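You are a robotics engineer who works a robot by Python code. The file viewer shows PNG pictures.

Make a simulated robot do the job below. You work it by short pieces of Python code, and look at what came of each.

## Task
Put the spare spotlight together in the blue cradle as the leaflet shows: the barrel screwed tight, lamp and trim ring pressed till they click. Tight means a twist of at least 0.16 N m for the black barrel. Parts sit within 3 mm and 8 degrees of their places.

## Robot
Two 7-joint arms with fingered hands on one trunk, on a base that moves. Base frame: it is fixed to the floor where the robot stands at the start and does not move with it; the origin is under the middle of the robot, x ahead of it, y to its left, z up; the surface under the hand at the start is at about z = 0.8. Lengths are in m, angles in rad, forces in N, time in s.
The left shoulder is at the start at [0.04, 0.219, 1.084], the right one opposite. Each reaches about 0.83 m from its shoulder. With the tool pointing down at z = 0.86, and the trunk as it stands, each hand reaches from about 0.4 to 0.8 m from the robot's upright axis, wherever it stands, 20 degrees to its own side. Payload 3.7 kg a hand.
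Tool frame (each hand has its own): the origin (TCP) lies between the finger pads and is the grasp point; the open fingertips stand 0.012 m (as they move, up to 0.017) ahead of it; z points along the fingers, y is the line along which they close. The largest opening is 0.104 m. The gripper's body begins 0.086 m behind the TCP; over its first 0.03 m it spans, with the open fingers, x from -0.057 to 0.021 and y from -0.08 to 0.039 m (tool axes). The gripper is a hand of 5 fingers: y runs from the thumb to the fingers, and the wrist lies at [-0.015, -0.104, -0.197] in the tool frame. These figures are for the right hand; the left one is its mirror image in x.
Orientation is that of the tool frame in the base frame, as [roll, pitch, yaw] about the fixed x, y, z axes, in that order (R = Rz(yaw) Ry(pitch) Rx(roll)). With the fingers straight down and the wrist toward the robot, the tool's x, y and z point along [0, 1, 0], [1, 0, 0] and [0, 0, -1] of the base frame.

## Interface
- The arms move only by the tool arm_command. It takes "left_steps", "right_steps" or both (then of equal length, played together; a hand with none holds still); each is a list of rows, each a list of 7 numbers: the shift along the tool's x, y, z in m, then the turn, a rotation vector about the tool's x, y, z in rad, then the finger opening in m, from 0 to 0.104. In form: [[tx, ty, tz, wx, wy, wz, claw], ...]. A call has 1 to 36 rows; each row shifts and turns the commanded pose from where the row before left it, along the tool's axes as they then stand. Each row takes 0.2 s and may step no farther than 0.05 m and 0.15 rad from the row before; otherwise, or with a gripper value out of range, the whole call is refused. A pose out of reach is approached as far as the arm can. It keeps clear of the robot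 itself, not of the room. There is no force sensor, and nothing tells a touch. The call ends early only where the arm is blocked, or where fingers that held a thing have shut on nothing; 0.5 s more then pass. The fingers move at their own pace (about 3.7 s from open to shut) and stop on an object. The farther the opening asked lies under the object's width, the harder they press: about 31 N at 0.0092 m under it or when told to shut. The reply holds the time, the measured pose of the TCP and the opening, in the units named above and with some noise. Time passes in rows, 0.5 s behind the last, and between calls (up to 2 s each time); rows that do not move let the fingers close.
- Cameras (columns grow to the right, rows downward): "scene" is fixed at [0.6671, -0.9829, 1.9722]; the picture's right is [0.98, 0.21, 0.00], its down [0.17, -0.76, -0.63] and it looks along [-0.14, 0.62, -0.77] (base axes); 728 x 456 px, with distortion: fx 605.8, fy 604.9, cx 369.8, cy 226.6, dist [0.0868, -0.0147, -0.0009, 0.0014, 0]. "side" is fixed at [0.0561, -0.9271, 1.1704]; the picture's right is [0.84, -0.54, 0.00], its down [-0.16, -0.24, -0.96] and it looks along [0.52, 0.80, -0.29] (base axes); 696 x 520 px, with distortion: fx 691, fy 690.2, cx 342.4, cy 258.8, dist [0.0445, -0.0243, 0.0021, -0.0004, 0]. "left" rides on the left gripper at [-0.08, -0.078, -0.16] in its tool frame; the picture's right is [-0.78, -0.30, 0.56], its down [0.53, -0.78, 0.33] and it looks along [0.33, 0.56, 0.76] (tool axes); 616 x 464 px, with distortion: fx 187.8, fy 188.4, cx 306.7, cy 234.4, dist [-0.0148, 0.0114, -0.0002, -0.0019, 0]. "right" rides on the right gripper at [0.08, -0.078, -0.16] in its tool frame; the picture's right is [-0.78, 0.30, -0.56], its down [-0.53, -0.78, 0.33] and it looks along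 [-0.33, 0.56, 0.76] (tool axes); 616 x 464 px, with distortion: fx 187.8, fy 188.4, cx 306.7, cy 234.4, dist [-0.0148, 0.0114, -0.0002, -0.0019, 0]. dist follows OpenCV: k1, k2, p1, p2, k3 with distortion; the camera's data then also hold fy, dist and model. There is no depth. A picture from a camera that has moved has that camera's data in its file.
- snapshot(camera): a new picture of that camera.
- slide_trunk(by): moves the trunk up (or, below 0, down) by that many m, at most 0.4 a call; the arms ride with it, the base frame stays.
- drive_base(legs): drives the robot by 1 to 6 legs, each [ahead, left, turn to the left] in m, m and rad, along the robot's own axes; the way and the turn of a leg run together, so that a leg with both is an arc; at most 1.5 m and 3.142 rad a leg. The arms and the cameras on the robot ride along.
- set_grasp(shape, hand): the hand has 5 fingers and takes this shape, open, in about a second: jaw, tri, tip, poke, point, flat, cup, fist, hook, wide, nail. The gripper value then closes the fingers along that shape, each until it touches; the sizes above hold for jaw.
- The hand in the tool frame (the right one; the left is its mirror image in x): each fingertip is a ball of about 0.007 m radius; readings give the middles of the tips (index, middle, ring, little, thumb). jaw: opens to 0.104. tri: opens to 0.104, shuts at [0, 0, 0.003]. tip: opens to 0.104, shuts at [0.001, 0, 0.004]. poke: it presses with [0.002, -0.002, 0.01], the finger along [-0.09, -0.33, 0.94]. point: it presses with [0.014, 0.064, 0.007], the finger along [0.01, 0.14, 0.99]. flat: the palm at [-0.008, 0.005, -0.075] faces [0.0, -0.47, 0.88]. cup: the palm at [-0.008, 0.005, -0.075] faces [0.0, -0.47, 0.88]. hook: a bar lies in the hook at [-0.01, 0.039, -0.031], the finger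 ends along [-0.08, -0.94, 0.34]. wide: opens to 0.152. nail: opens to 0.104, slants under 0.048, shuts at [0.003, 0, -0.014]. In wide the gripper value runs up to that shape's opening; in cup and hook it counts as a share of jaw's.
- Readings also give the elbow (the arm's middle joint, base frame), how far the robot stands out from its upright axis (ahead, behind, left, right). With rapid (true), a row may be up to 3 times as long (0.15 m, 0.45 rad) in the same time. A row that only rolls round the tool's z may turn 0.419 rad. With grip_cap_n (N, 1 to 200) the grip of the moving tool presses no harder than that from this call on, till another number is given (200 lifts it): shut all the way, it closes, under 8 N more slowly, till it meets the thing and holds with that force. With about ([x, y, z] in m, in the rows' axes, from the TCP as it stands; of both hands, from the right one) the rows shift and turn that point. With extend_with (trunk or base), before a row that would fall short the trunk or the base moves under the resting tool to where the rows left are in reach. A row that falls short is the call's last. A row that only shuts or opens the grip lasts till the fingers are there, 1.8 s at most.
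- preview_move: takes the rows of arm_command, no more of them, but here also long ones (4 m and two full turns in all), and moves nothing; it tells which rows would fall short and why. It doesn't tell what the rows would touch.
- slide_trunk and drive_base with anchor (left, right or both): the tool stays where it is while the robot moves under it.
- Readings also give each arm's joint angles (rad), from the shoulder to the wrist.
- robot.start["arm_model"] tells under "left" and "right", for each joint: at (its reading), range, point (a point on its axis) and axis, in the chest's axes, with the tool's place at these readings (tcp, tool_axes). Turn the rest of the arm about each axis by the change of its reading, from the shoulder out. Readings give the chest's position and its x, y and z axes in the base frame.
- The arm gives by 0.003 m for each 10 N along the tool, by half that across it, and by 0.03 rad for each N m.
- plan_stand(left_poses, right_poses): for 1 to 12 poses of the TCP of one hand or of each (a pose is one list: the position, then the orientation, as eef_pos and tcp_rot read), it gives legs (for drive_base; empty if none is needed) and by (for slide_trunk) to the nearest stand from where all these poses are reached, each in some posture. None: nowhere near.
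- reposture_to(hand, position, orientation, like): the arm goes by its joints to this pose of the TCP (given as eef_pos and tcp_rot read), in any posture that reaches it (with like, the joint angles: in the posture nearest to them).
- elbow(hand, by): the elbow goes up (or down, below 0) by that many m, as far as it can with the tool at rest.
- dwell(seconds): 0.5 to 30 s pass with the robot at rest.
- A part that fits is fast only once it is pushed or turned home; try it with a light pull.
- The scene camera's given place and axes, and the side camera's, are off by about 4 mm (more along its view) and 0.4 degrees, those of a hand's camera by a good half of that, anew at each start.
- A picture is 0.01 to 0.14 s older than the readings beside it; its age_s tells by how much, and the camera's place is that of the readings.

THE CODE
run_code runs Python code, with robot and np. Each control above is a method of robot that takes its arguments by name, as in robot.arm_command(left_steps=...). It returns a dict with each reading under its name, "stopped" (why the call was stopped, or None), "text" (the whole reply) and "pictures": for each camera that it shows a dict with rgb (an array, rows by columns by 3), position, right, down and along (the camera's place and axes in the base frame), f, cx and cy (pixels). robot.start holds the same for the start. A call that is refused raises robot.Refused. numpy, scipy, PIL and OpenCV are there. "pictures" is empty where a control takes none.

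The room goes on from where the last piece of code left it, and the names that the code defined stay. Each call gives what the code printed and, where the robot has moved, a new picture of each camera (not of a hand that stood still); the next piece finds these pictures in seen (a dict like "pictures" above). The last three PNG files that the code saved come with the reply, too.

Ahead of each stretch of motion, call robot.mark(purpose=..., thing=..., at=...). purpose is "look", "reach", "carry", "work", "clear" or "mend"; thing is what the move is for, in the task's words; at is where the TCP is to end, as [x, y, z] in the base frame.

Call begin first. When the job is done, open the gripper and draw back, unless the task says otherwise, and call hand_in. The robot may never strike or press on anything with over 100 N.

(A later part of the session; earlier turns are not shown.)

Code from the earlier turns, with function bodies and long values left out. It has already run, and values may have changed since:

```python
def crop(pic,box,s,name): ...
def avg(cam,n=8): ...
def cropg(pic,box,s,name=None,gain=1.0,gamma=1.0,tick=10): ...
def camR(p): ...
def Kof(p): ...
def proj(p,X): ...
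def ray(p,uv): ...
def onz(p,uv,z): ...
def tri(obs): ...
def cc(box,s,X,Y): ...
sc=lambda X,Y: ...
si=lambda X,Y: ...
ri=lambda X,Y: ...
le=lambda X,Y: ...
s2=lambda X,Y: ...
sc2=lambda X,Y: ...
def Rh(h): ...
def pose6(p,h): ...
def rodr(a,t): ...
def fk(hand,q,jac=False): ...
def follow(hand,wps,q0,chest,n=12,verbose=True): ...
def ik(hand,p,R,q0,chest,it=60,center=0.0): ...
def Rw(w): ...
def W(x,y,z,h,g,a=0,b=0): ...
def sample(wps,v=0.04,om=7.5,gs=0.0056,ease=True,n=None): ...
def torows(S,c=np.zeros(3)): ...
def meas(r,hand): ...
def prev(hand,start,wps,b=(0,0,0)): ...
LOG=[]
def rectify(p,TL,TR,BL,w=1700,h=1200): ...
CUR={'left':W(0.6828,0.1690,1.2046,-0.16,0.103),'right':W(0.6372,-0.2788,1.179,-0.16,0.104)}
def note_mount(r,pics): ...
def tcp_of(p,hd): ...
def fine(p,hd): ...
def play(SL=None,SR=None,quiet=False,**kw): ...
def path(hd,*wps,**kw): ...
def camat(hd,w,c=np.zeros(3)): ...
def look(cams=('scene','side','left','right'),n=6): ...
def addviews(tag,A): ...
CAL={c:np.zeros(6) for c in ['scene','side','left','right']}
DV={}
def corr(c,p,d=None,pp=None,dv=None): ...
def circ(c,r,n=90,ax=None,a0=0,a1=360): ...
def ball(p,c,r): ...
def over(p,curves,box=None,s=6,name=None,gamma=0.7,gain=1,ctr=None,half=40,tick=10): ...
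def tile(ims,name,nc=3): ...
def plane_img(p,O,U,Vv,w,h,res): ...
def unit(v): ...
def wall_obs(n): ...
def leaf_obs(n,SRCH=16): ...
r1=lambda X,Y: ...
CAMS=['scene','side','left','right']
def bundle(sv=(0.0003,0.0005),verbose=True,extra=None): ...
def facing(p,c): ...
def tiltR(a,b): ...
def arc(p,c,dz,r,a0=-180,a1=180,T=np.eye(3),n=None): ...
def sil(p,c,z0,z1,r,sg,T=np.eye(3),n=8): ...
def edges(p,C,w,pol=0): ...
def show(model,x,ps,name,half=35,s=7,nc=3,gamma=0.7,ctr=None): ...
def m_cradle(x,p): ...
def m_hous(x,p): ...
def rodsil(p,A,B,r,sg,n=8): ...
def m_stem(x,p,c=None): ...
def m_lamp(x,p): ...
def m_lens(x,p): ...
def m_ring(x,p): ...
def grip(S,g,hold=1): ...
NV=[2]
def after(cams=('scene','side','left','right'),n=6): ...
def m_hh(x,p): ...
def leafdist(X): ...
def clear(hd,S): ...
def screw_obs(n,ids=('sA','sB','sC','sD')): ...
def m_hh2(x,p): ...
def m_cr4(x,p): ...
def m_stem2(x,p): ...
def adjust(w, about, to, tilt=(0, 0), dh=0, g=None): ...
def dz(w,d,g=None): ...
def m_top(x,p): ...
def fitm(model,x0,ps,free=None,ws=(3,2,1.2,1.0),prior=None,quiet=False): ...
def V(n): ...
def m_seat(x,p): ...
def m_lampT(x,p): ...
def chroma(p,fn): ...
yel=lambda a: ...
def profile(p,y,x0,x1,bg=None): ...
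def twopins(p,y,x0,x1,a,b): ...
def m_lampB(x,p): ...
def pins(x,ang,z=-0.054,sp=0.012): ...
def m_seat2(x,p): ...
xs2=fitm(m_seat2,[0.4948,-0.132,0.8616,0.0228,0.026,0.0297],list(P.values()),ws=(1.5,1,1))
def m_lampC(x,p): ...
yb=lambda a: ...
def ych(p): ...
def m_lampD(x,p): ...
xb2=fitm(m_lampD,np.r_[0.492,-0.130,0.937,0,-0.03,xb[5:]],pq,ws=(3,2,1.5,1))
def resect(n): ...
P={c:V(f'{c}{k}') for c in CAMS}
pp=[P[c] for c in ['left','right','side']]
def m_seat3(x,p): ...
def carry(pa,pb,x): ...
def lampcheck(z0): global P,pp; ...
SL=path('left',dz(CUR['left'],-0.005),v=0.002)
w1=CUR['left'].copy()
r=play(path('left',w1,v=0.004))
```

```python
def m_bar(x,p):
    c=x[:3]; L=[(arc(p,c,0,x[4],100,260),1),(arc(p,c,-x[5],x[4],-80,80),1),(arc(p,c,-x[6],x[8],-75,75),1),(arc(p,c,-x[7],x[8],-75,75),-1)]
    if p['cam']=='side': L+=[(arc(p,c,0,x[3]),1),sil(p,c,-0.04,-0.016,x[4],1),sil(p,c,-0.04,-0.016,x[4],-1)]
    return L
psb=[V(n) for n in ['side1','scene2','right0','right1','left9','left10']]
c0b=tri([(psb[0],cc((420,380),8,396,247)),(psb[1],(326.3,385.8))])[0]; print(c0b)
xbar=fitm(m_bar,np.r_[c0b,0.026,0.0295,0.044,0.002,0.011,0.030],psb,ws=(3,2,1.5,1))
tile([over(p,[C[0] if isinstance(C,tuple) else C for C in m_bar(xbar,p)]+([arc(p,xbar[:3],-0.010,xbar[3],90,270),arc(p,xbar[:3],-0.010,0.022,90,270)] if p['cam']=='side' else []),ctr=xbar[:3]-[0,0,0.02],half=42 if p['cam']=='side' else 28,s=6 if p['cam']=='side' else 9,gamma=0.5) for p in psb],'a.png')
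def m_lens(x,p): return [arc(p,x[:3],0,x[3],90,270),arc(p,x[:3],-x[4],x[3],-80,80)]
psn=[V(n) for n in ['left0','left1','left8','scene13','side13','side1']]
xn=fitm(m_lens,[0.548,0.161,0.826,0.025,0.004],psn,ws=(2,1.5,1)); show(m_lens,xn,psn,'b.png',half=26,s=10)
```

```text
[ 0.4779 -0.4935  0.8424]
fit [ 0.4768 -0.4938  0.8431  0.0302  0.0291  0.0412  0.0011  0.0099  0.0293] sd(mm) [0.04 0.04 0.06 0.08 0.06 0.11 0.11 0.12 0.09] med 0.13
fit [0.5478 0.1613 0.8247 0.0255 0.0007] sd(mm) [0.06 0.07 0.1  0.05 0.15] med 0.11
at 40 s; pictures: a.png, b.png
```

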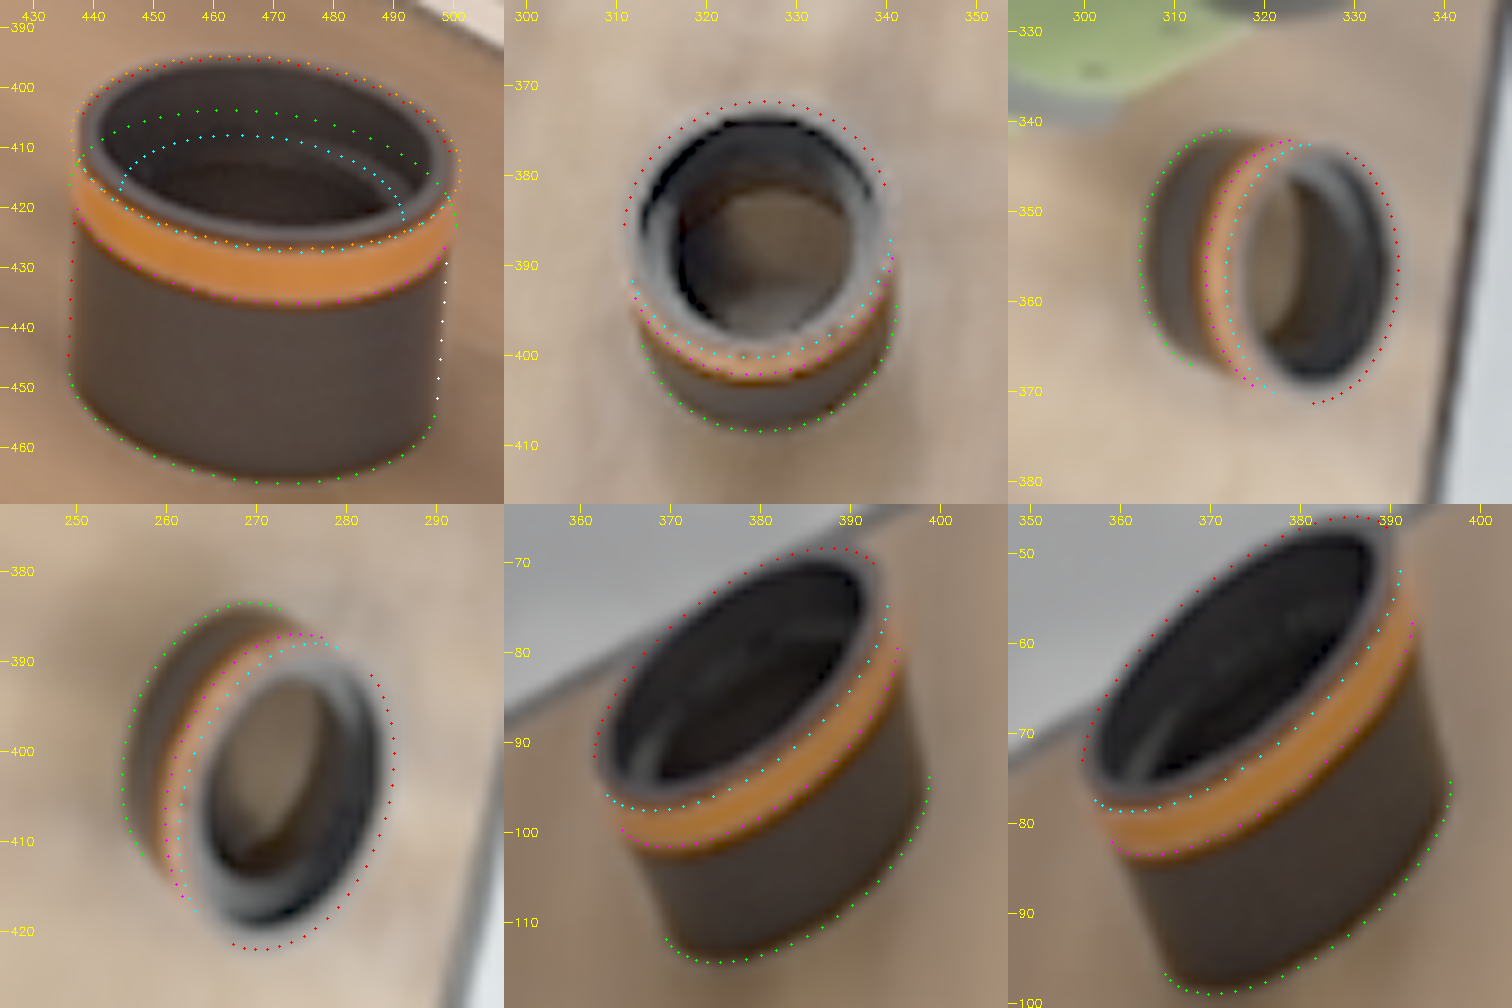

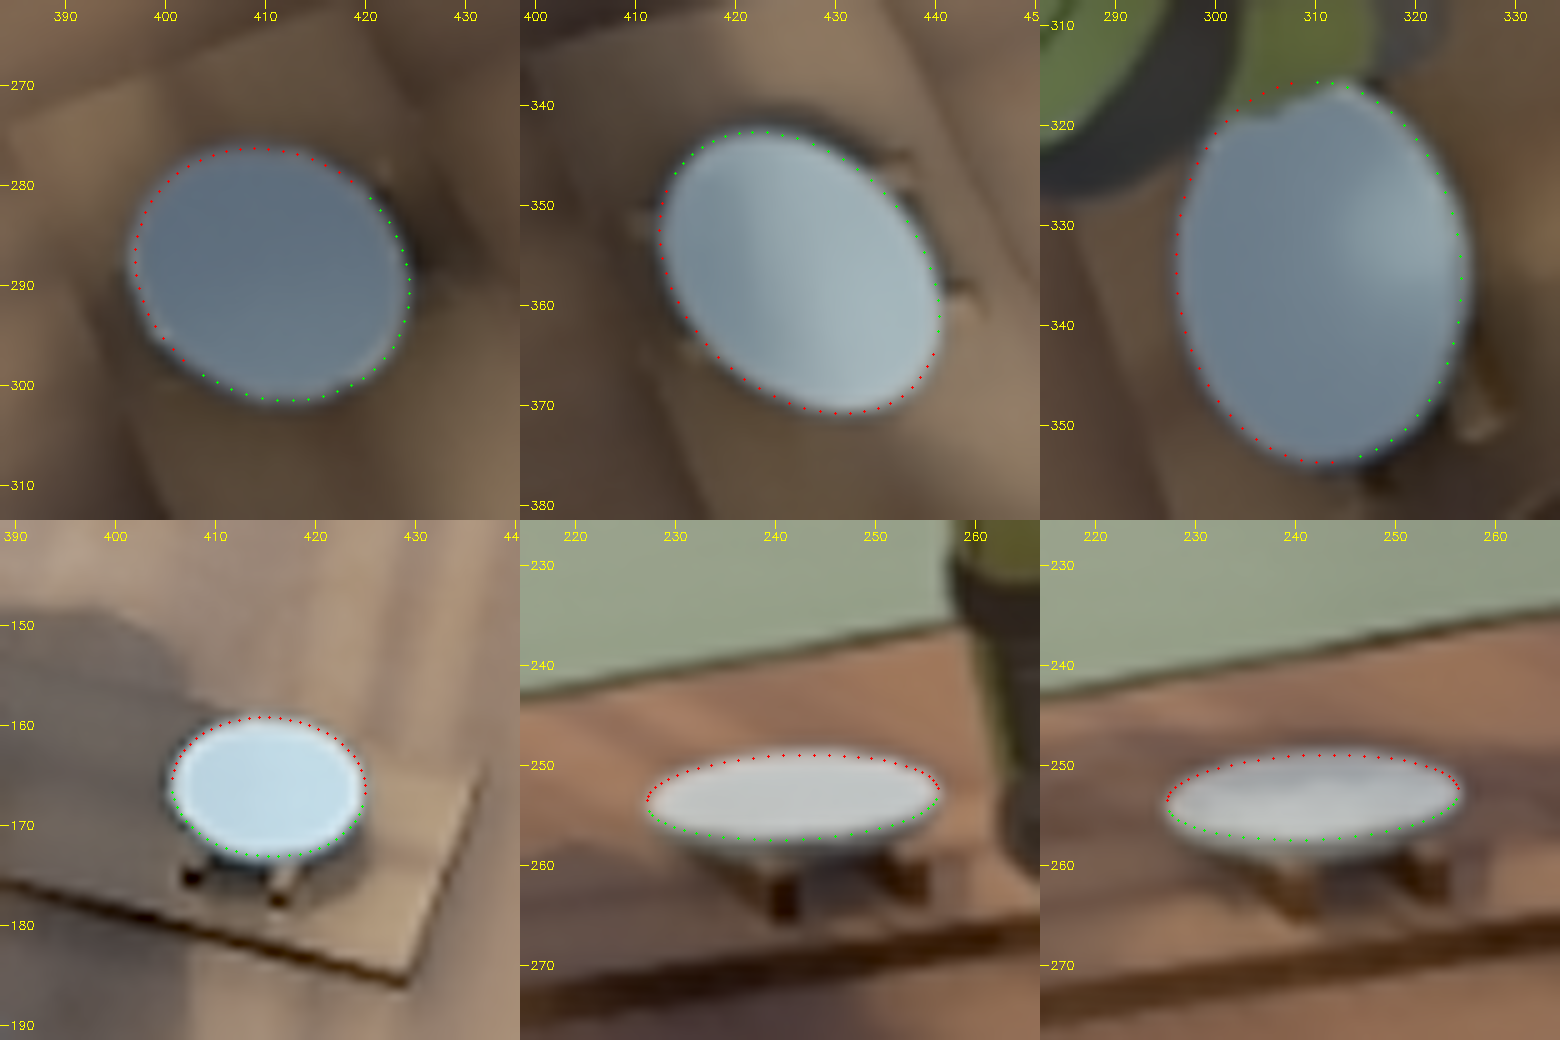

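```python
for h in (-35,-45,-55): print(h,proj(camat('left',W(0.54,0.135,0.94,h,0.07)),[[0.494,-0.131,0.82],[0.494,-0.131,0.93]]).round().tolist())
w=CUR['left'].copy(); w[2]=0.878
robot.mark(purpose='work',thing='lamp',at=[0.491,-0.133,0.879])
r=play(path('left',w,v=0.002),quiet=True)
robot.mark(purpose='clear',thing='lamp',at=[0.491,-0.133,0.91])
r=play(np.array([w,dz(w,0,0.062)]),quiet=True); print(r['left_gripper_width'])
robot.mark(purpose='reach',thing='black barrel',at=[0.4768,-0.4938,0.827])
r=robot.set_grasp(shape='tri',hand='right'); LOG.append(r); print(r['right_gripper_width'],r['right_fingertips'],meas(r,'right'),meas(r,'left'))
CUR['right'][6]=min(0.104,r['right_gripper_width'])
SL=path('left',W(0.492,-0.133,0.912,-55,0.066,-1,1),W(0.505,-0.06,0.94,-53,0.068),W(0.54,0.135,0.94,-48,0.068),v=[0.015,0.03,0.035])
SR=path('right',W(0.4785,-0.488,0.91,1,0.082),W(0.4785,-0.4935,0.872,0,0.076),n=len(SL)-1)
print(len(SL),robot.preview_move(left_steps=torows(SL),right_steps=torows(SR))['text'].split('\n')[0]); clear('left',SL); clear('right',SR)
r=play(SL,SR); A=after(); k=NV[0]
```

```text
-35 [[465.0, 133.0], [478.0, 46.0]]
-45 [[430.0, 132.0], [425.0, 58.0]]
-55 [[399.0, 134.0], [384.0, 71.0]]
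0.0636
0.1015 [[0.0088, 0.0583, 0.0028], [-0.0089, 0.0592, 0.0034], [-0.0253, -0.0069, -0.053], [-0.0371, -0.0095, -0.0547], [0.0001, -0.0591, 0.0017]] [ 0.4758 -0.4254  1.0166  9.7521  0.2631  0.0573  0.1015] [  0.4893  -0.1319   0.8786 -55.5878  -1.4086   1.8336   0.0637]
14 every row is in reach
leaflet clearance [0.0657 0.09   0.0768 0.2579 0.1939 0.1419]
leaflet clearance [0.0605 0.0825 0.116  0.2444 0.2534 0.1881]
left t 46.2 cmd [  0.54    0.135   0.94  -48.      0.      0.      0.068] 
   meas [  0.5391   0.1347   0.9405 -48.0023   0.034   -0.4011   0.069 ] 
   fine None
   tips [[-0.0088, 0.0408, 0.004], [0.0095, 0.0413, 0.0038], [-0.0001, -0.0406, 0.0036]] q [0.855, 1.079, -0.817, 2.164, 1.299, -1.182, 0.105] elb [0.2953, 0.4402, 1.0678]
right t 46.2 cmd [ 0.4785 -0.4935  0.872   0.      0.      0.      0.076 ] 
   meas [ 0.4764 -0.4931  0.8745  0.471   0.4923  0.2292  0.0742] 
   fine None
   tips [[0.0097, 0.0447, 0.0035], [-0.009, 0.0448, 0.0032], [0.0003, -0.0451, 0.0036]] q [1.023, 1.806, -1.461, 2.131, -2.082, 0.567, -2.525] elb [0.116, -0.5843, 1.1937]
["left joints allow a turn about the tool's z of: [3.316, -2.443]", "right joints allow a turn about the tool's z of: [5.934, 0.0]"]
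view 14 left fine [  0.5384   0.1342   0.9389 -48.016    0.1036  -0.3876]
view 14 right fine [ 0.4749 -0.492   0.874   0.3111  0.3969  0.1779]
at 46 s; pictures: scene, right, left, side
```

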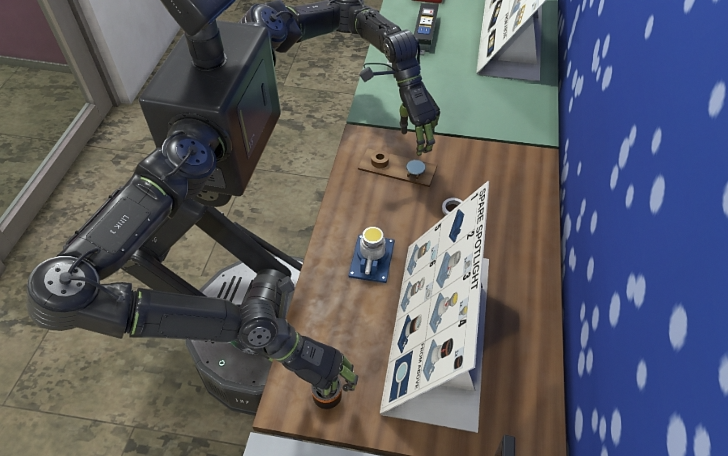

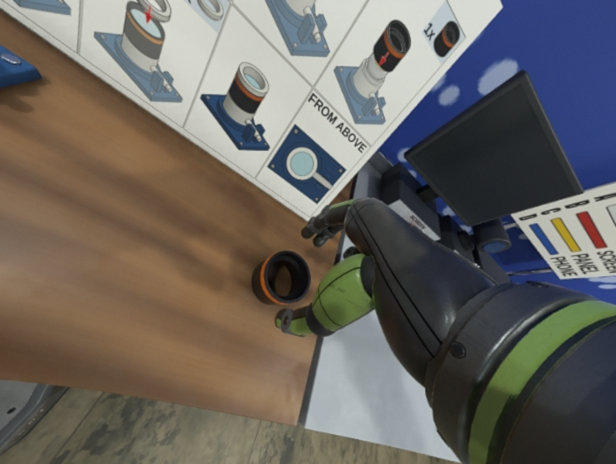

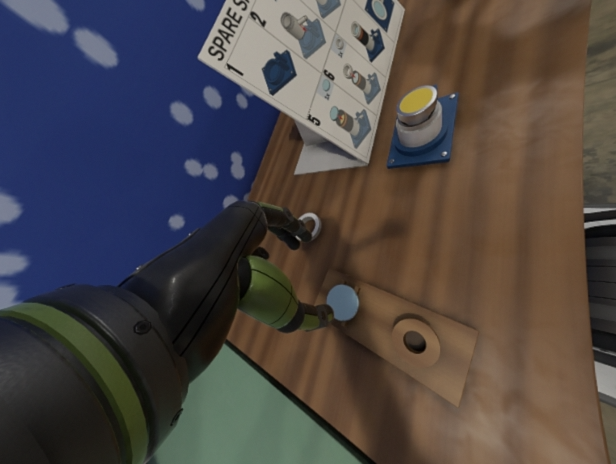

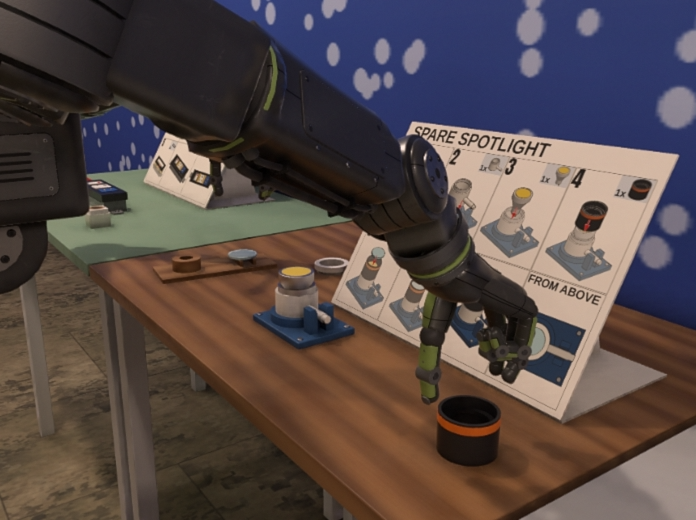

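```python
for n in ['left14','right14']: print(n,wall_obs(n),leaf_obs(n))
screw_obs('left14',('sA','sB','sD'))
bundle(sv=(0.0005,0.0007),verbose=False); print({c:(CAL[c]*1000).round(1) for c in CAMS},CAL['pp'],DV['left14']*1000,DV['right14']*1000)
def m_bar2(x,p):
    c=x[:3]; T=tiltR(x[3],x[4])
    L=[(arc(p,c,0,x[6],100,260,T),1),(arc(p,c,-x[7],x[6],-70,70,T),1),(arc(p,c,-x[8],x[10],-70,70,T),1),(arc(p,c,-x[9],x[10],-70,70,T),-1)]
    L+=[sil(p,c,-0.038,-0.016,x[6],1,T),sil(p,c,-0.038,-0.016,x[6],-1,T)]
    return L
psb=[V(n) for n in ['side1','right14','right1','left9']]
xB=fitm(m_bar2,[0.4768,-0.4938,0.843,0,0,0.0263,0.0291,0.041,0.0015,0.0099,0.0293],psb,free=[0,1,2,6,7,8,9,10],ws=(2,1.5,1))
xB1=fitm(m_bar2,xB,psb[1:2],free=[0,1],ws=(1.5,1))
xi=fitm(lambda x,p:[(arc(p,xB[:3],0,x[0]),1)],[0.0263],psb[:2],ws=(1,0.8))
t,R=tcp_of(A['right'],'right'); tips=[t+R@np.array(LOG[-1]['right_fingertips'][j]) for j in (0,1,4)]
tile([over(p,[C[0] if isinstance(C,tuple) else C for C in m_bar2(xB,p)]+[ball(p,q,0.007) for q in tips],ctr=xB[:3]+[0,0,0.005],half=hf,s=s,gamma=0.6) for p,hf,s in [(V('right14'),60,6),(V('side14'),72,5)]],'a.png',2)
P={c:V(f'{c}14') for c in CAMS}
xLs=fitm(lambda x,p:[(arc(p,x[:3],0,x[3]),-1)],[0.494,-0.1314,0.88,0.0197],[ych(P[c]) for c in ('left','side','scene')],ws=(2,1.5,1))
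tile([cropg(P['right'],(40,0,480,230),3,gamma=1,tick=50)],'b.png')
```

```text
left14 6 18
right14 1 18
left14 sA -1.21 1.01
left14 sB -0.31 1.59
left14 sD skip 9.734733e-05
{'scene': array([ 1.2, -5.5,  3.5,  5.4, -4. , -1.2]), 'side': array([-3.2, -2.7,  4.1,  1.6, -1.7, -0.1]), 'left': array([ 0.8, -2.1,  2.1,  3.1, -1.4, -0. ]), 'right': array([ 1.6, -0.5,  5.2, -2.4, -2.3,  1.8])} [-0.2723 -0.3178] [-0.8592 -0.4556 -0.5909 -0.4081  1.3586 -0.4485] [ 0.1964 -0.1234  0.0591 -0.0468  0.2212 -0.4062]
fit [ 0.4768 -0.494   0.8436  0.      0.      0.0263  0.0292  0.0419  0.0016  0.0104  0.0295] sd(mm) [0.04 0.04 0.09 0.05 0.14 0.14 0.14 0.08] med 0.13
fit [ 0.4767 -0.494   0.8436  0.      0.      0.0263  0.0292  0.0419  0.0016  0.0104  0.0295] sd(mm) [0.06 0.06] med 0.1
fit [0.026] sd(mm) [0.04] med 0.1
fit [ 0.4938 -0.1315  0.8802  0.0194] sd(mm) [0.06 0.08 0.05 0.05] med 0.1
at 46 s; pictures: a.png, b.png
```

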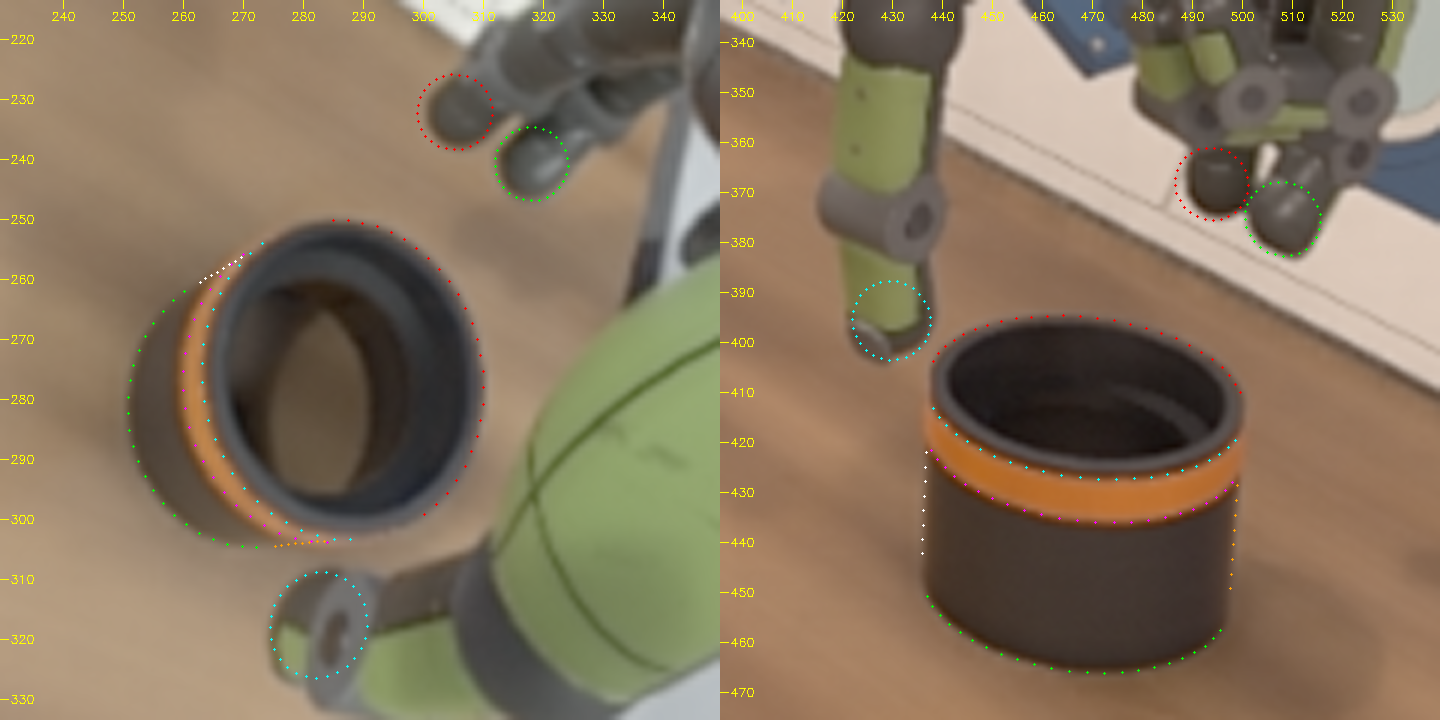

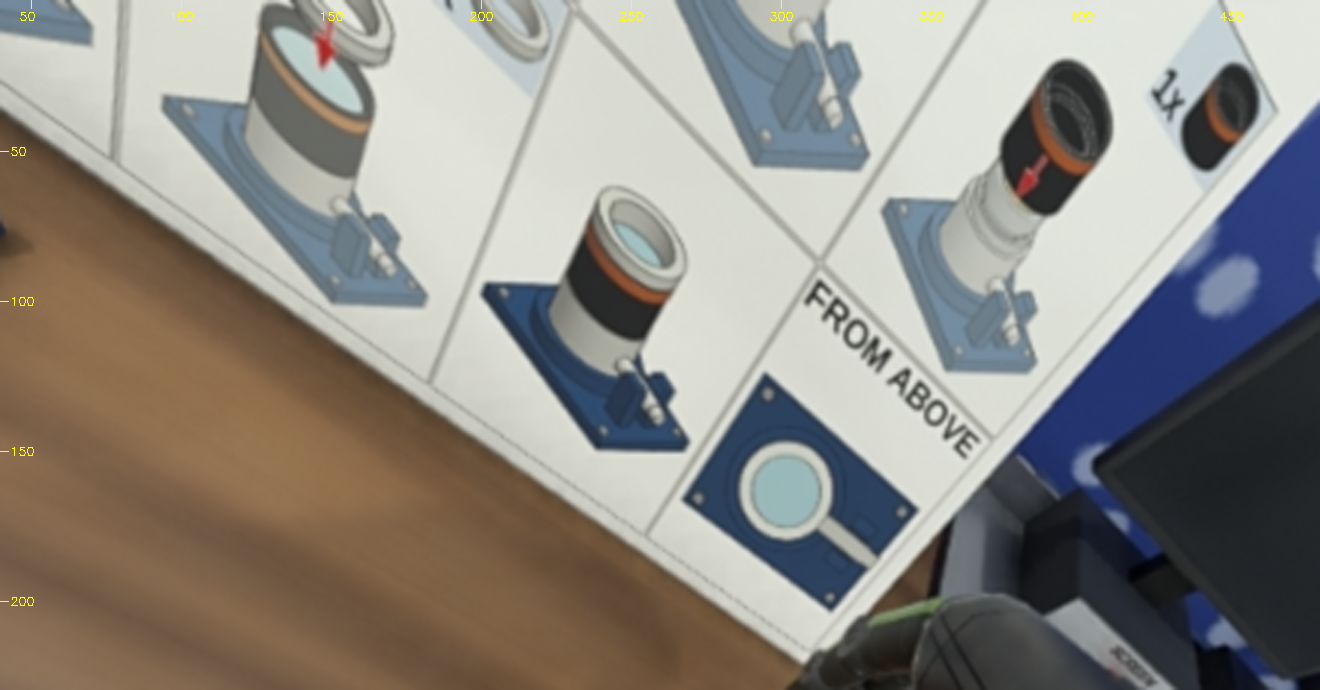

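```python
robot.mark(purpose='reach',thing='black barrel',at=[0.4773,-0.494,0.827])
SR=path('right',W(0.4802,-0.4949,0.855,0,0.072),W(0.4802,-0.4949,0.825,0,0.068),v=0.014)
r=play(None,grip(SR,0.044,2),grip_cap_n=14); A=after(('right','side')); k=NV[0]
resect(f'right{k}')
def m_bar3(x,p):
    c=x[:3]; T=tiltR(x[3],x[4])
    if p['cam']=='right': return [(arc(p,c,0,x[5],-150,100,T),1),(arc(p,c,-x[7],x[6],-70,50,T),1),(arc(p,c,-x[8],x[10],-70,50,T),1),(arc(p,c,-x[9],x[10],-70,35,T),-1),sil(p,c,-0.038,-0.016,x[6],-1,T)]
    return m_bar2(x,p)[1:]+[(arc(p,c,0,x[5],-180,180,T),1)]
xB[5]=0.026
psb=[V(f'right{k}'),V(f'side{k}')]
xB2=fitm(m_bar3,xB,psb,free=[0,1,2,3,4],ws=(2,1.5,1)); show(m_bar3,xB2,psb,'a.png',half=60,s=6,gamma=0.6,ctr=xB[:3]-[0,0,0.015])
for h0 in (50,60,70):
    SR=path('right',W(0.48,-0.492,0.865,0,0.044),W(0.485,-0.40,0.915,8,0.044),W(0.494,-0.19,0.93,h0-12,0.044),W(0.4965,-0.1315,0.92,h0,0.044),v=[0.016,0.03,0.035,0.02])
    S2=np.vstack([SR,[W(0.4965,-0.1315,0.885,h,0.044) for h in range(h0,-81,-10)]])
    print(h0,len(S2),robot.preview_move(right_steps=torows(S2)[:36])['text'].split('\n')[0]); clear('right',S2)
```

```text
right t 49.1 cmd [ 0.4802 -0.4949  0.825   0.      0.      0.      0.044 ] 
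   meas [ 0.4781 -0.4946  0.826   0.471   0.4923  0.2292  0.0502] 
   fine None
   tips [[0.0091, 0.0319, 0.0041], [-0.0086, 0.032, 0.004], [0.0003, -0.0351, 0.0027]] q [0.984, 1.726, -1.566, 2.056, -2.286, 0.469, -2.37] elb [0.1357, -0.5882, 1.1811]
["right joints allow a turn about the tool's z of: [5.76, 0.0]"]
view 15 right fine [ 0.4772 -0.4945  0.8263  0.3263  0.3606  0.2384]
right15 11 [ 0.33 -0.73 -0.25 -0.35 -0.12 -0.3 ]
fit [ 0.4771 -0.4943  0.8438  0.0021 -0.006   0.026   0.0292  0.0419  0.0016  0.0104  0.0295] sd(mm) [0.06 0.04 0.06 2.19 1.92] med 0.1
50 32 every row is in reach
leaflet clearance [0.0361 0.0575 0.0725 0.1103 0.1769 0.1431]
60 33 every row is in reach
leaflet clearance [0.0361 0.0575 0.0721 0.1103 0.1769 0.1359]
70 36 every row is in reach
leaflet clearance [0.0361 0.0575 0.0721 0.1103 0.1642 0.1281]
at 49 s; pictures: scene, right, side, a.png
```

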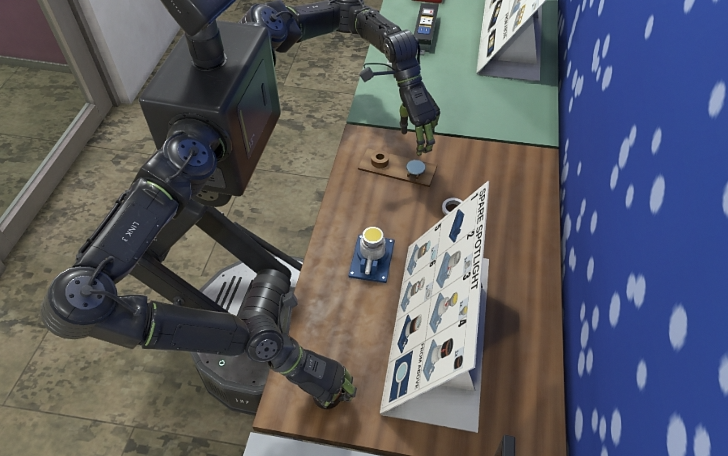

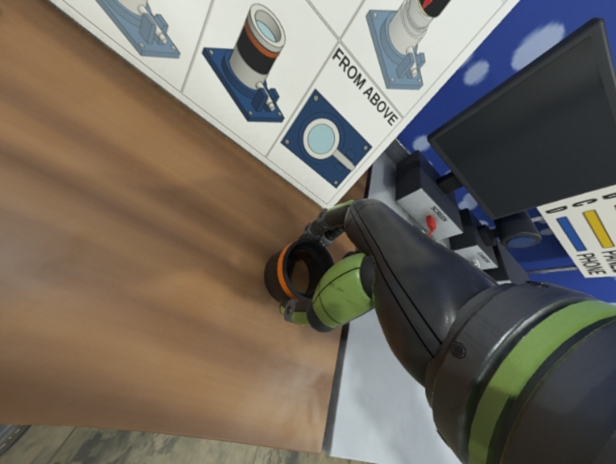

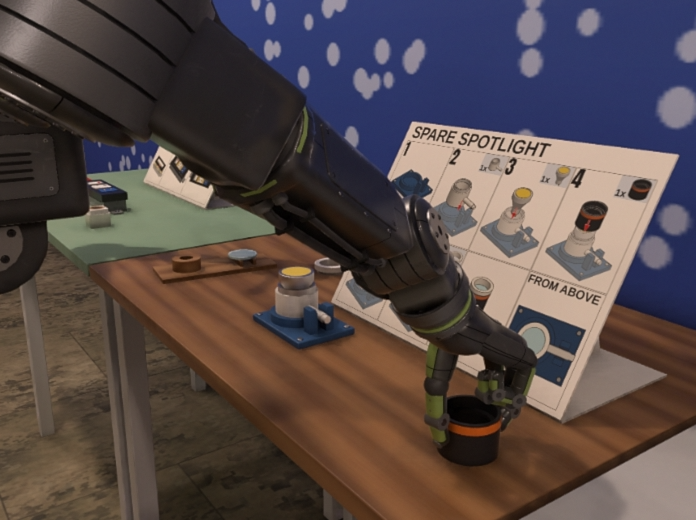

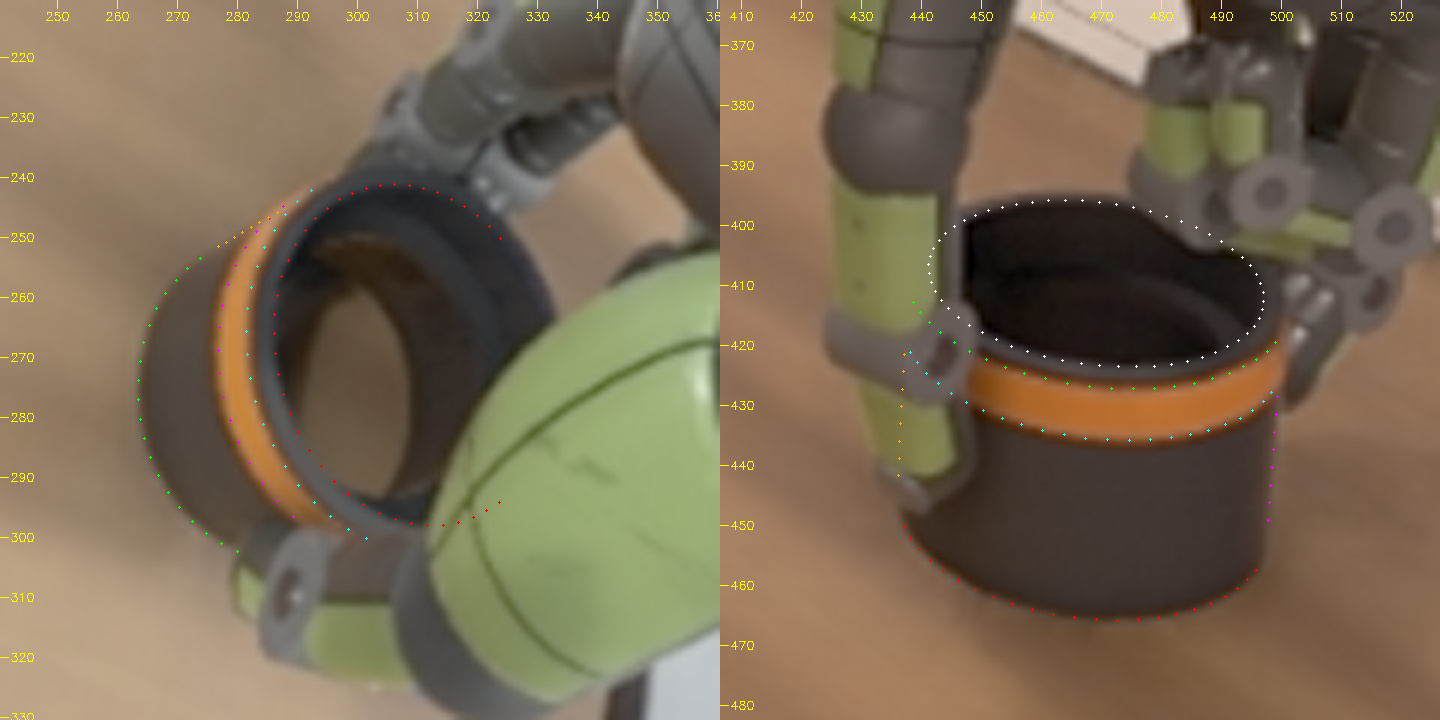

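```python
robot.mark(purpose='carry',thing='black barrel',at=[0.494,-0.1315,0.886])
SR=path('right',W(0.48,-0.492,0.865,0,0.044),W(0.485,-0.40,0.915,8,0.044),W(0.494,-0.19,0.93,48,0.044),W(0.4965,-0.1315,0.917,60,0.044),v=[0.016,0.03,0.035,0.02])
r=play(None,SR); A=after(n=8); k=NV[0]
for n in [f'right{k}',f'left{k}']: print(n,wall_obs(n),leaf_obs(n))
P={c:V(f'{c}{k}') for c in CAMS}
c0=[0.494,-0.1315,0.885]
tile([over(P['side'],[],ctr=c0,half=50,s=7,gamma=0.7),over(P['left'],[],ctr=c0,half=60,s=6),over(P['scene'],[],ctr=c0,half=35,s=10),over(P['right'],[],ctr=c0,half=70,s=5)],'a.png',2)
```

```text
right t 53.0 cmd [ 0.4965 -0.1315  0.917  60.      0.      0.      0.044 ] 
   meas [ 0.4947 -0.1303  0.9191 59.8857 -0.034   0.2865  0.0502] 
   fine None
   tips [[0.0091, 0.0319, 0.0041], [-0.0086, 0.032, 0.004], [0.0003, -0.0351, 0.0027]] q [1.185, 0.897, -1.311, 2.258, -1.969, 1.063, -2.834] elb [0.3594, -0.5052, 1.0873]
["right joints allow a turn about the tool's z of: [5.934, 0.0]"]
view 16 left fine [  0.5397   0.136    0.9396 -47.9794   0.0711  -0.2554]
view 16 right fine [ 0.4953 -0.1305  0.9191 59.8123  0.0041 -0.0033]
right16 6 4
left16 6 11
at 53 s; pictures: scene, right, side, a.png
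```

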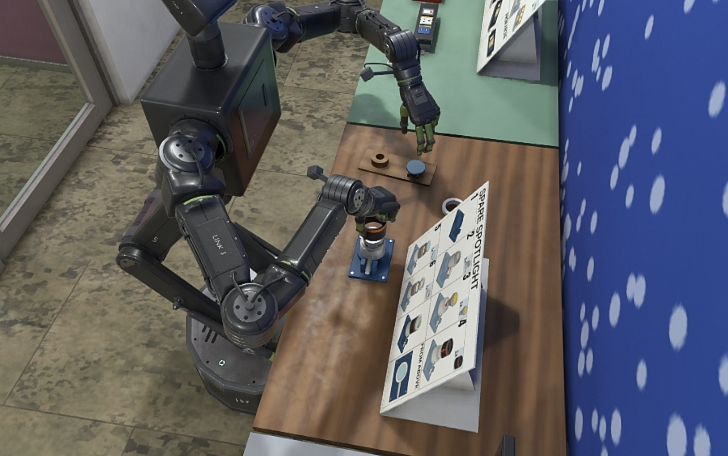

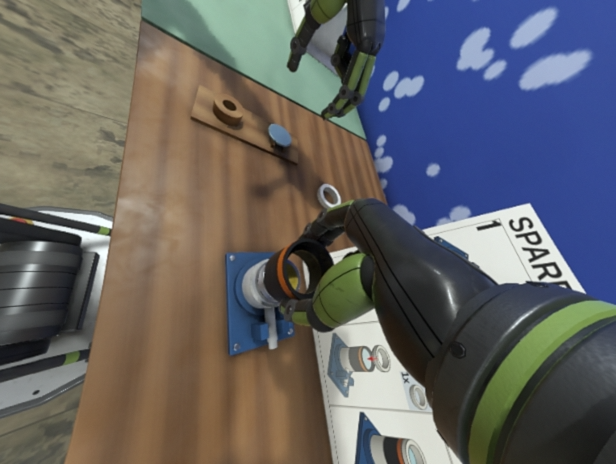

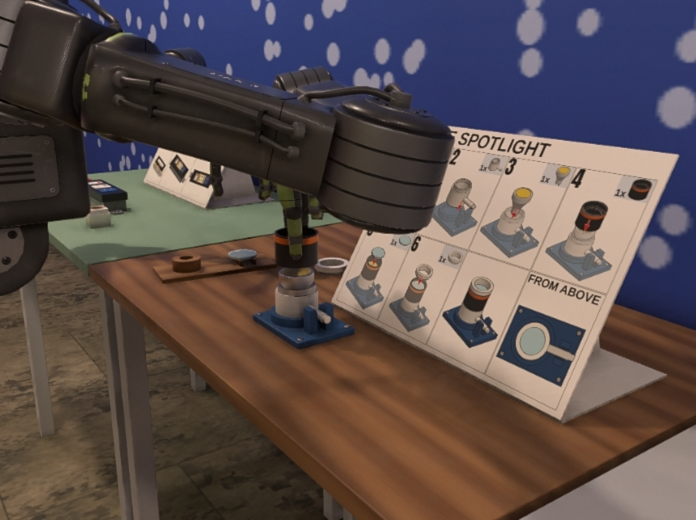

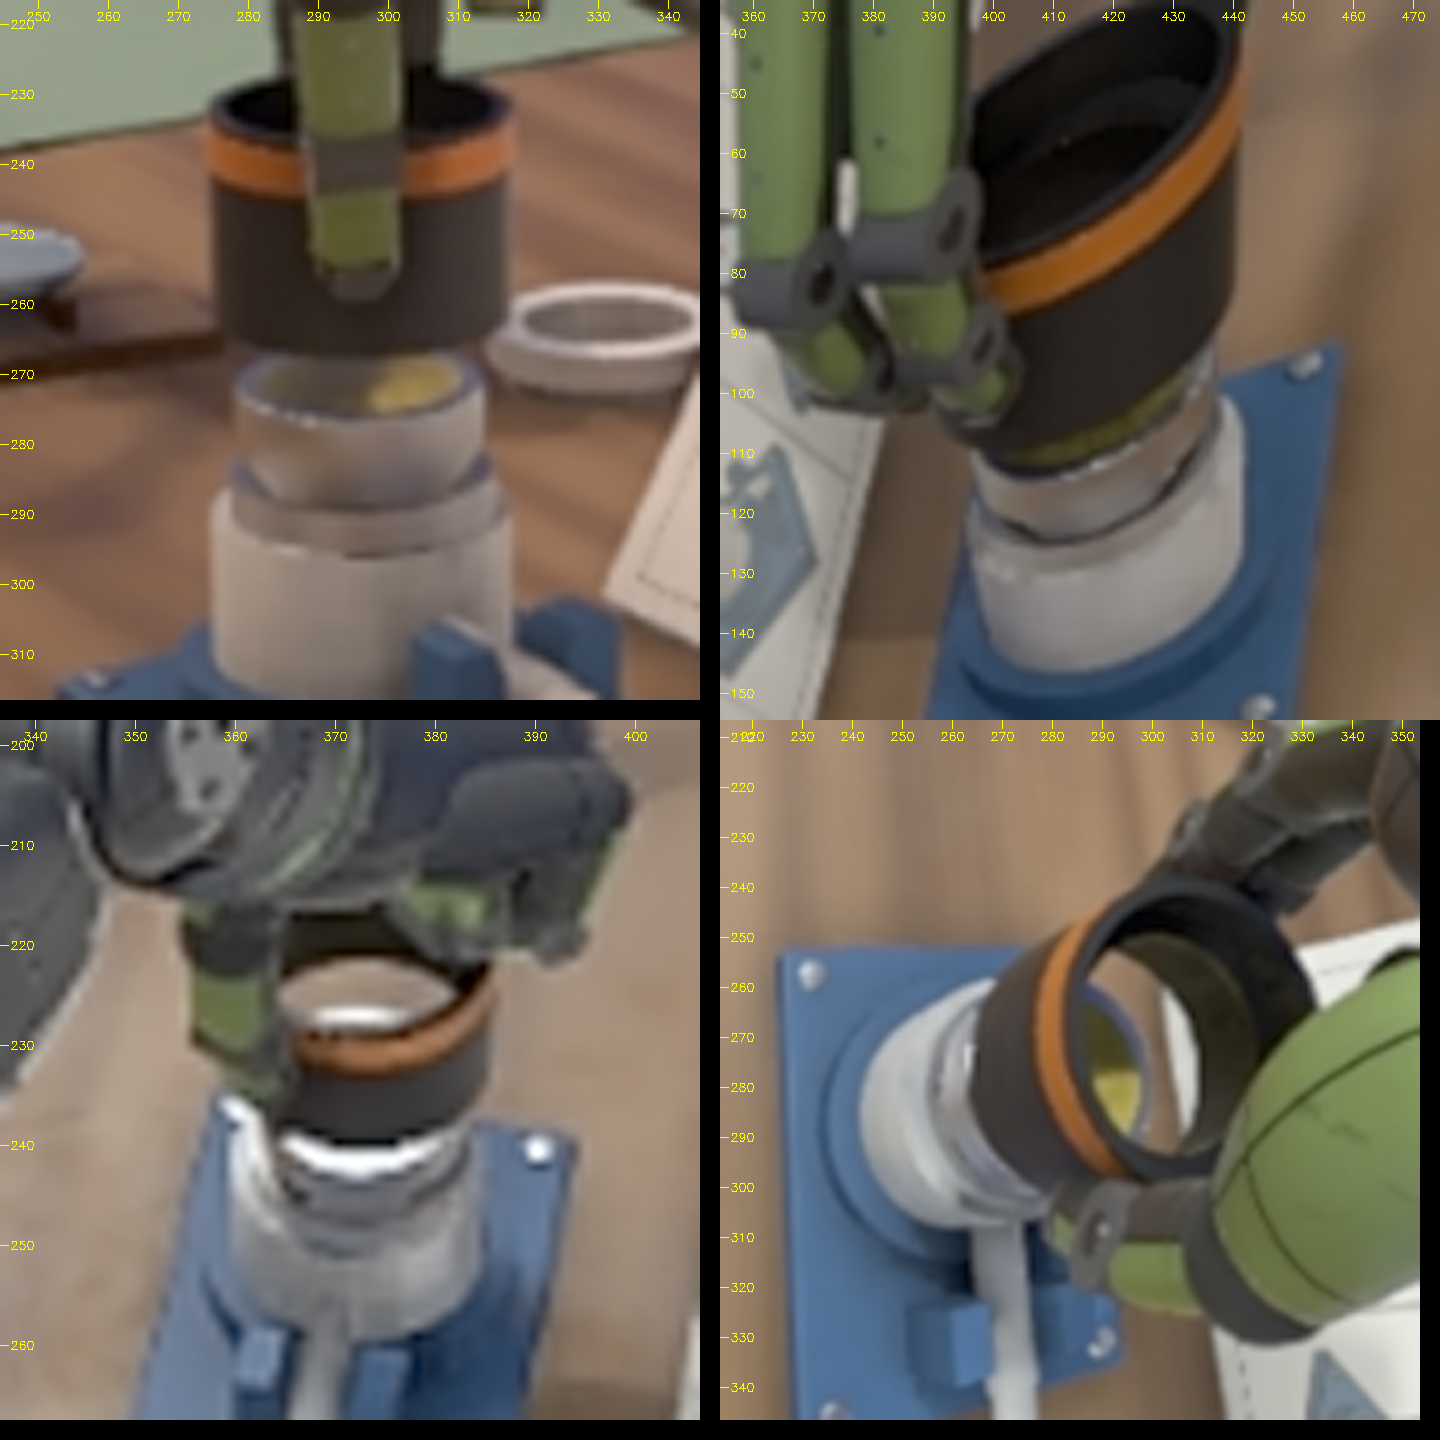

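```python
screw_obs('right16',('sA','sC','sD')); screw_obs('left16',('sA','sB'))
bundle(sv=(0.0005,0.0007),verbose=False); print({c:(CAL[c]*1000).round(1) for c in CAMS},CAL['pp'],DV['left16']*1000,DV['right16']*1000)
P={c:V(f'{c}16') for c in CAMS}; pp=[P[c] for c in ['right','left','side']]
def m_bar4(x,p):
    c=x[:3]; T=tiltR(x[3],x[4])
    if p['cam']=='right': return m_bar3(x,p)[1:]
    if p['cam']=='left': return [(arc(p,c,-x[8],x[10],-20,70,T),1),(arc(p,c,-x[9],x[10],-20,70,T),-1),sil(p,c,-0.038,-0.016,x[6],1,T),(arc(p,c,-x[7],x[6],35,75,T),1)]
    return m_bar2(x,p)[:1]+m_bar2(x,p)[4:]+[(arc(p,c,-x[j],x[10],a,b,T),s) for j,s in((8,1),(9,-1)) for a,b in((-75,-25),(25,75))]
def m_body(x,p):
    c=x[:3]
    if p['cam']=='side': return [sil(p,c,-0.033,-0.012,x[5],1),sil(p,c,-0.033,-0.012,x[5],-1)]
    return [sil(p,c,-0.033,-0.012,x[5],1),sil(p,c,-0.033,-0.012,x[5],-1),arc(p,c,-0.0376,x[5],-70,70)]
xH=fitm(m_body,xs2,pp,free=[0,1,5],ws=(2,1.5,1))
xB3=fitm(m_bar4,np.r_[0.4953,-0.1305,0.9365,xB[3:]],pp,free=[0,1,2,3,4],ws=(2,1.5,1))
print('bottom',xB3[:3]+tiltR(*xB3[3:5])@[0,0,-0.0415])
for p in pp:
    a=fitm(m_body,xH,[p],free=[0,1],ws=(1,1),quiet=True); b=fitm(m_bar4,xB3,[p],free=[0,1],ws=(1,1),quiet=True); print(p['cam'],a[:2],b[:2],(b-a)[:2])
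tile([over(p,[C[0] if isinstance(C,tuple) else C for C in m_bar4(xB3,p)+m_body(xH,p)],ctr=c0,half=52,s=5) for p in pp],'a.png')
```

```text
right16 sA 0.02 0.01
right16 sC 1.65 -0.92
right16 sD 0.08 0.38
left16 sA 0.42 1.6
left16 sB -0.05 1.94
{'scene': array([ 0.8, -5.6,  3. ,  5.4, -4.1, -1.3]), 'side': array([-3.5, -2.7,  3.8,  1.7, -2. , -0. ]), 'left': array([ 0.8, -2.1,  2.1,  2.6, -1.5, -0.2]), 'right': array([ 1.5, -0.4,  5.1, -2.5, -2.5,  1.5])} [-0.29   -0.3257] [ 0.219  -0.8061 -0.3953 -0.9423 -0.4172 -0.0676] [-0.2697  0.057   0.1211 -0.2572  0.2195 -0.339 ]
fit [ 0.4937 -0.1315  0.8622  0.0223  0.0262  0.0298] sd(mm) [0.07 0.08 0.06] med 0.2
fit [ 0.4948 -0.1313  0.9355  0.001  -0.0064  0.026   0.0292  0.0419  0.0016  0.0104  0.0295] sd(mm) [0.06 0.07 0.07 2.04 2.24] med 0.12
bottom [ 0.4947 -0.1311  0.894 ]
Traceback (most recent call last):
  File "code43", line 18, in <module>
    a=fitm(m_body,xH,[p],free=[0,1],ws=(1,1),quiet=True); b=fitm(m_bar4,xB3,[p],free=[0,1],ws=(1,1),quiet=True); print(p['cam'],a[:2],b[:2],(b-a)[:2])
                                                                                                                                             ~^~
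ValueError: operands could not be broadcast together with shapes (11,) (6,)
at 53 s; pictures: none, as the robot has not moved
```

```python
w1=adjust(CUR['right'],[0.4947,-0.1311,0.894],[0.4937,-0.1315,0.884],(0.0,-0.003))
SR=path('right',w1,dz(w1,-0.018),dz(w1,-0.025),v=[0.006,0.005,0.003])
r=play(None,SR)
def barcheck(z0,sv=True):
    global P,pp,A
    A=after(n=6); k=NV[0]
    for c in ('left','right'): wall_obs(f'{c}{k}') if c=='left' else 0; resect(f'{c}{k}')
    P={c:V(f'{c}{k}') for c in CAMS}; pp=[P[c] for c in ['right','left','side']]
    x=fitm(m_bar4,np.r_[0.4937,-0.1315,z0,xB[3:]],pp,free=[0,1,2,3,4],ws=(3,2,1.5,1))
    tile([over(p,[C[0] if isinstance(C,tuple) else C for C in m_bar4(x,p)+m_body(xH,p)] if sv else [],ctr=[0.4937,-0.1315,0.862],half=52,s=5) for p in pp],'a.png')
    return x
xB4=barcheck(r['right_eef_pos'][2]+0.017)
```

```text
right t 55.1 cmd [ 0.4955 -0.1318  0.882  60.      0.1489 -0.0859  0.044 ] 
   meas [ 0.4942 -0.1304  0.8838 59.8857 -0.034   0.2865  0.0498] 
   fine None
   tips [[0.0091, 0.0319, 0.0041], [-0.0086, 0.032, 0.004], [0.0006, -0.0345, 0.003]] q [1.11, 0.895, -1.349, 2.232, -2.058, 1.004, -2.848] elb [0.356, -0.5056, 1.0699]
["right joints allow a turn about the tool's z of: [5.934, 0.0]"]
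view 17 left fine [  0.5397   0.1359   0.9396 -47.982    0.0638  -0.2583]
view 17 right fine [ 0.4931 -0.1305  0.8845 59.92    0.092   0.1326]
left17 18 [ 0.17 -0.68 -0.35 -1.29 -0.56 -0.01]
few points right17 2
fit [ 0.4928 -0.1319  0.9019  0.0079  0.0112  0.026   0.0292  0.0419  0.0016  0.0104  0.0295] sd(mm) [0.07 0.08 0.08 2.57 2.76] med 0.21
at 55 s; pictures: scene, right, side, a.png
```

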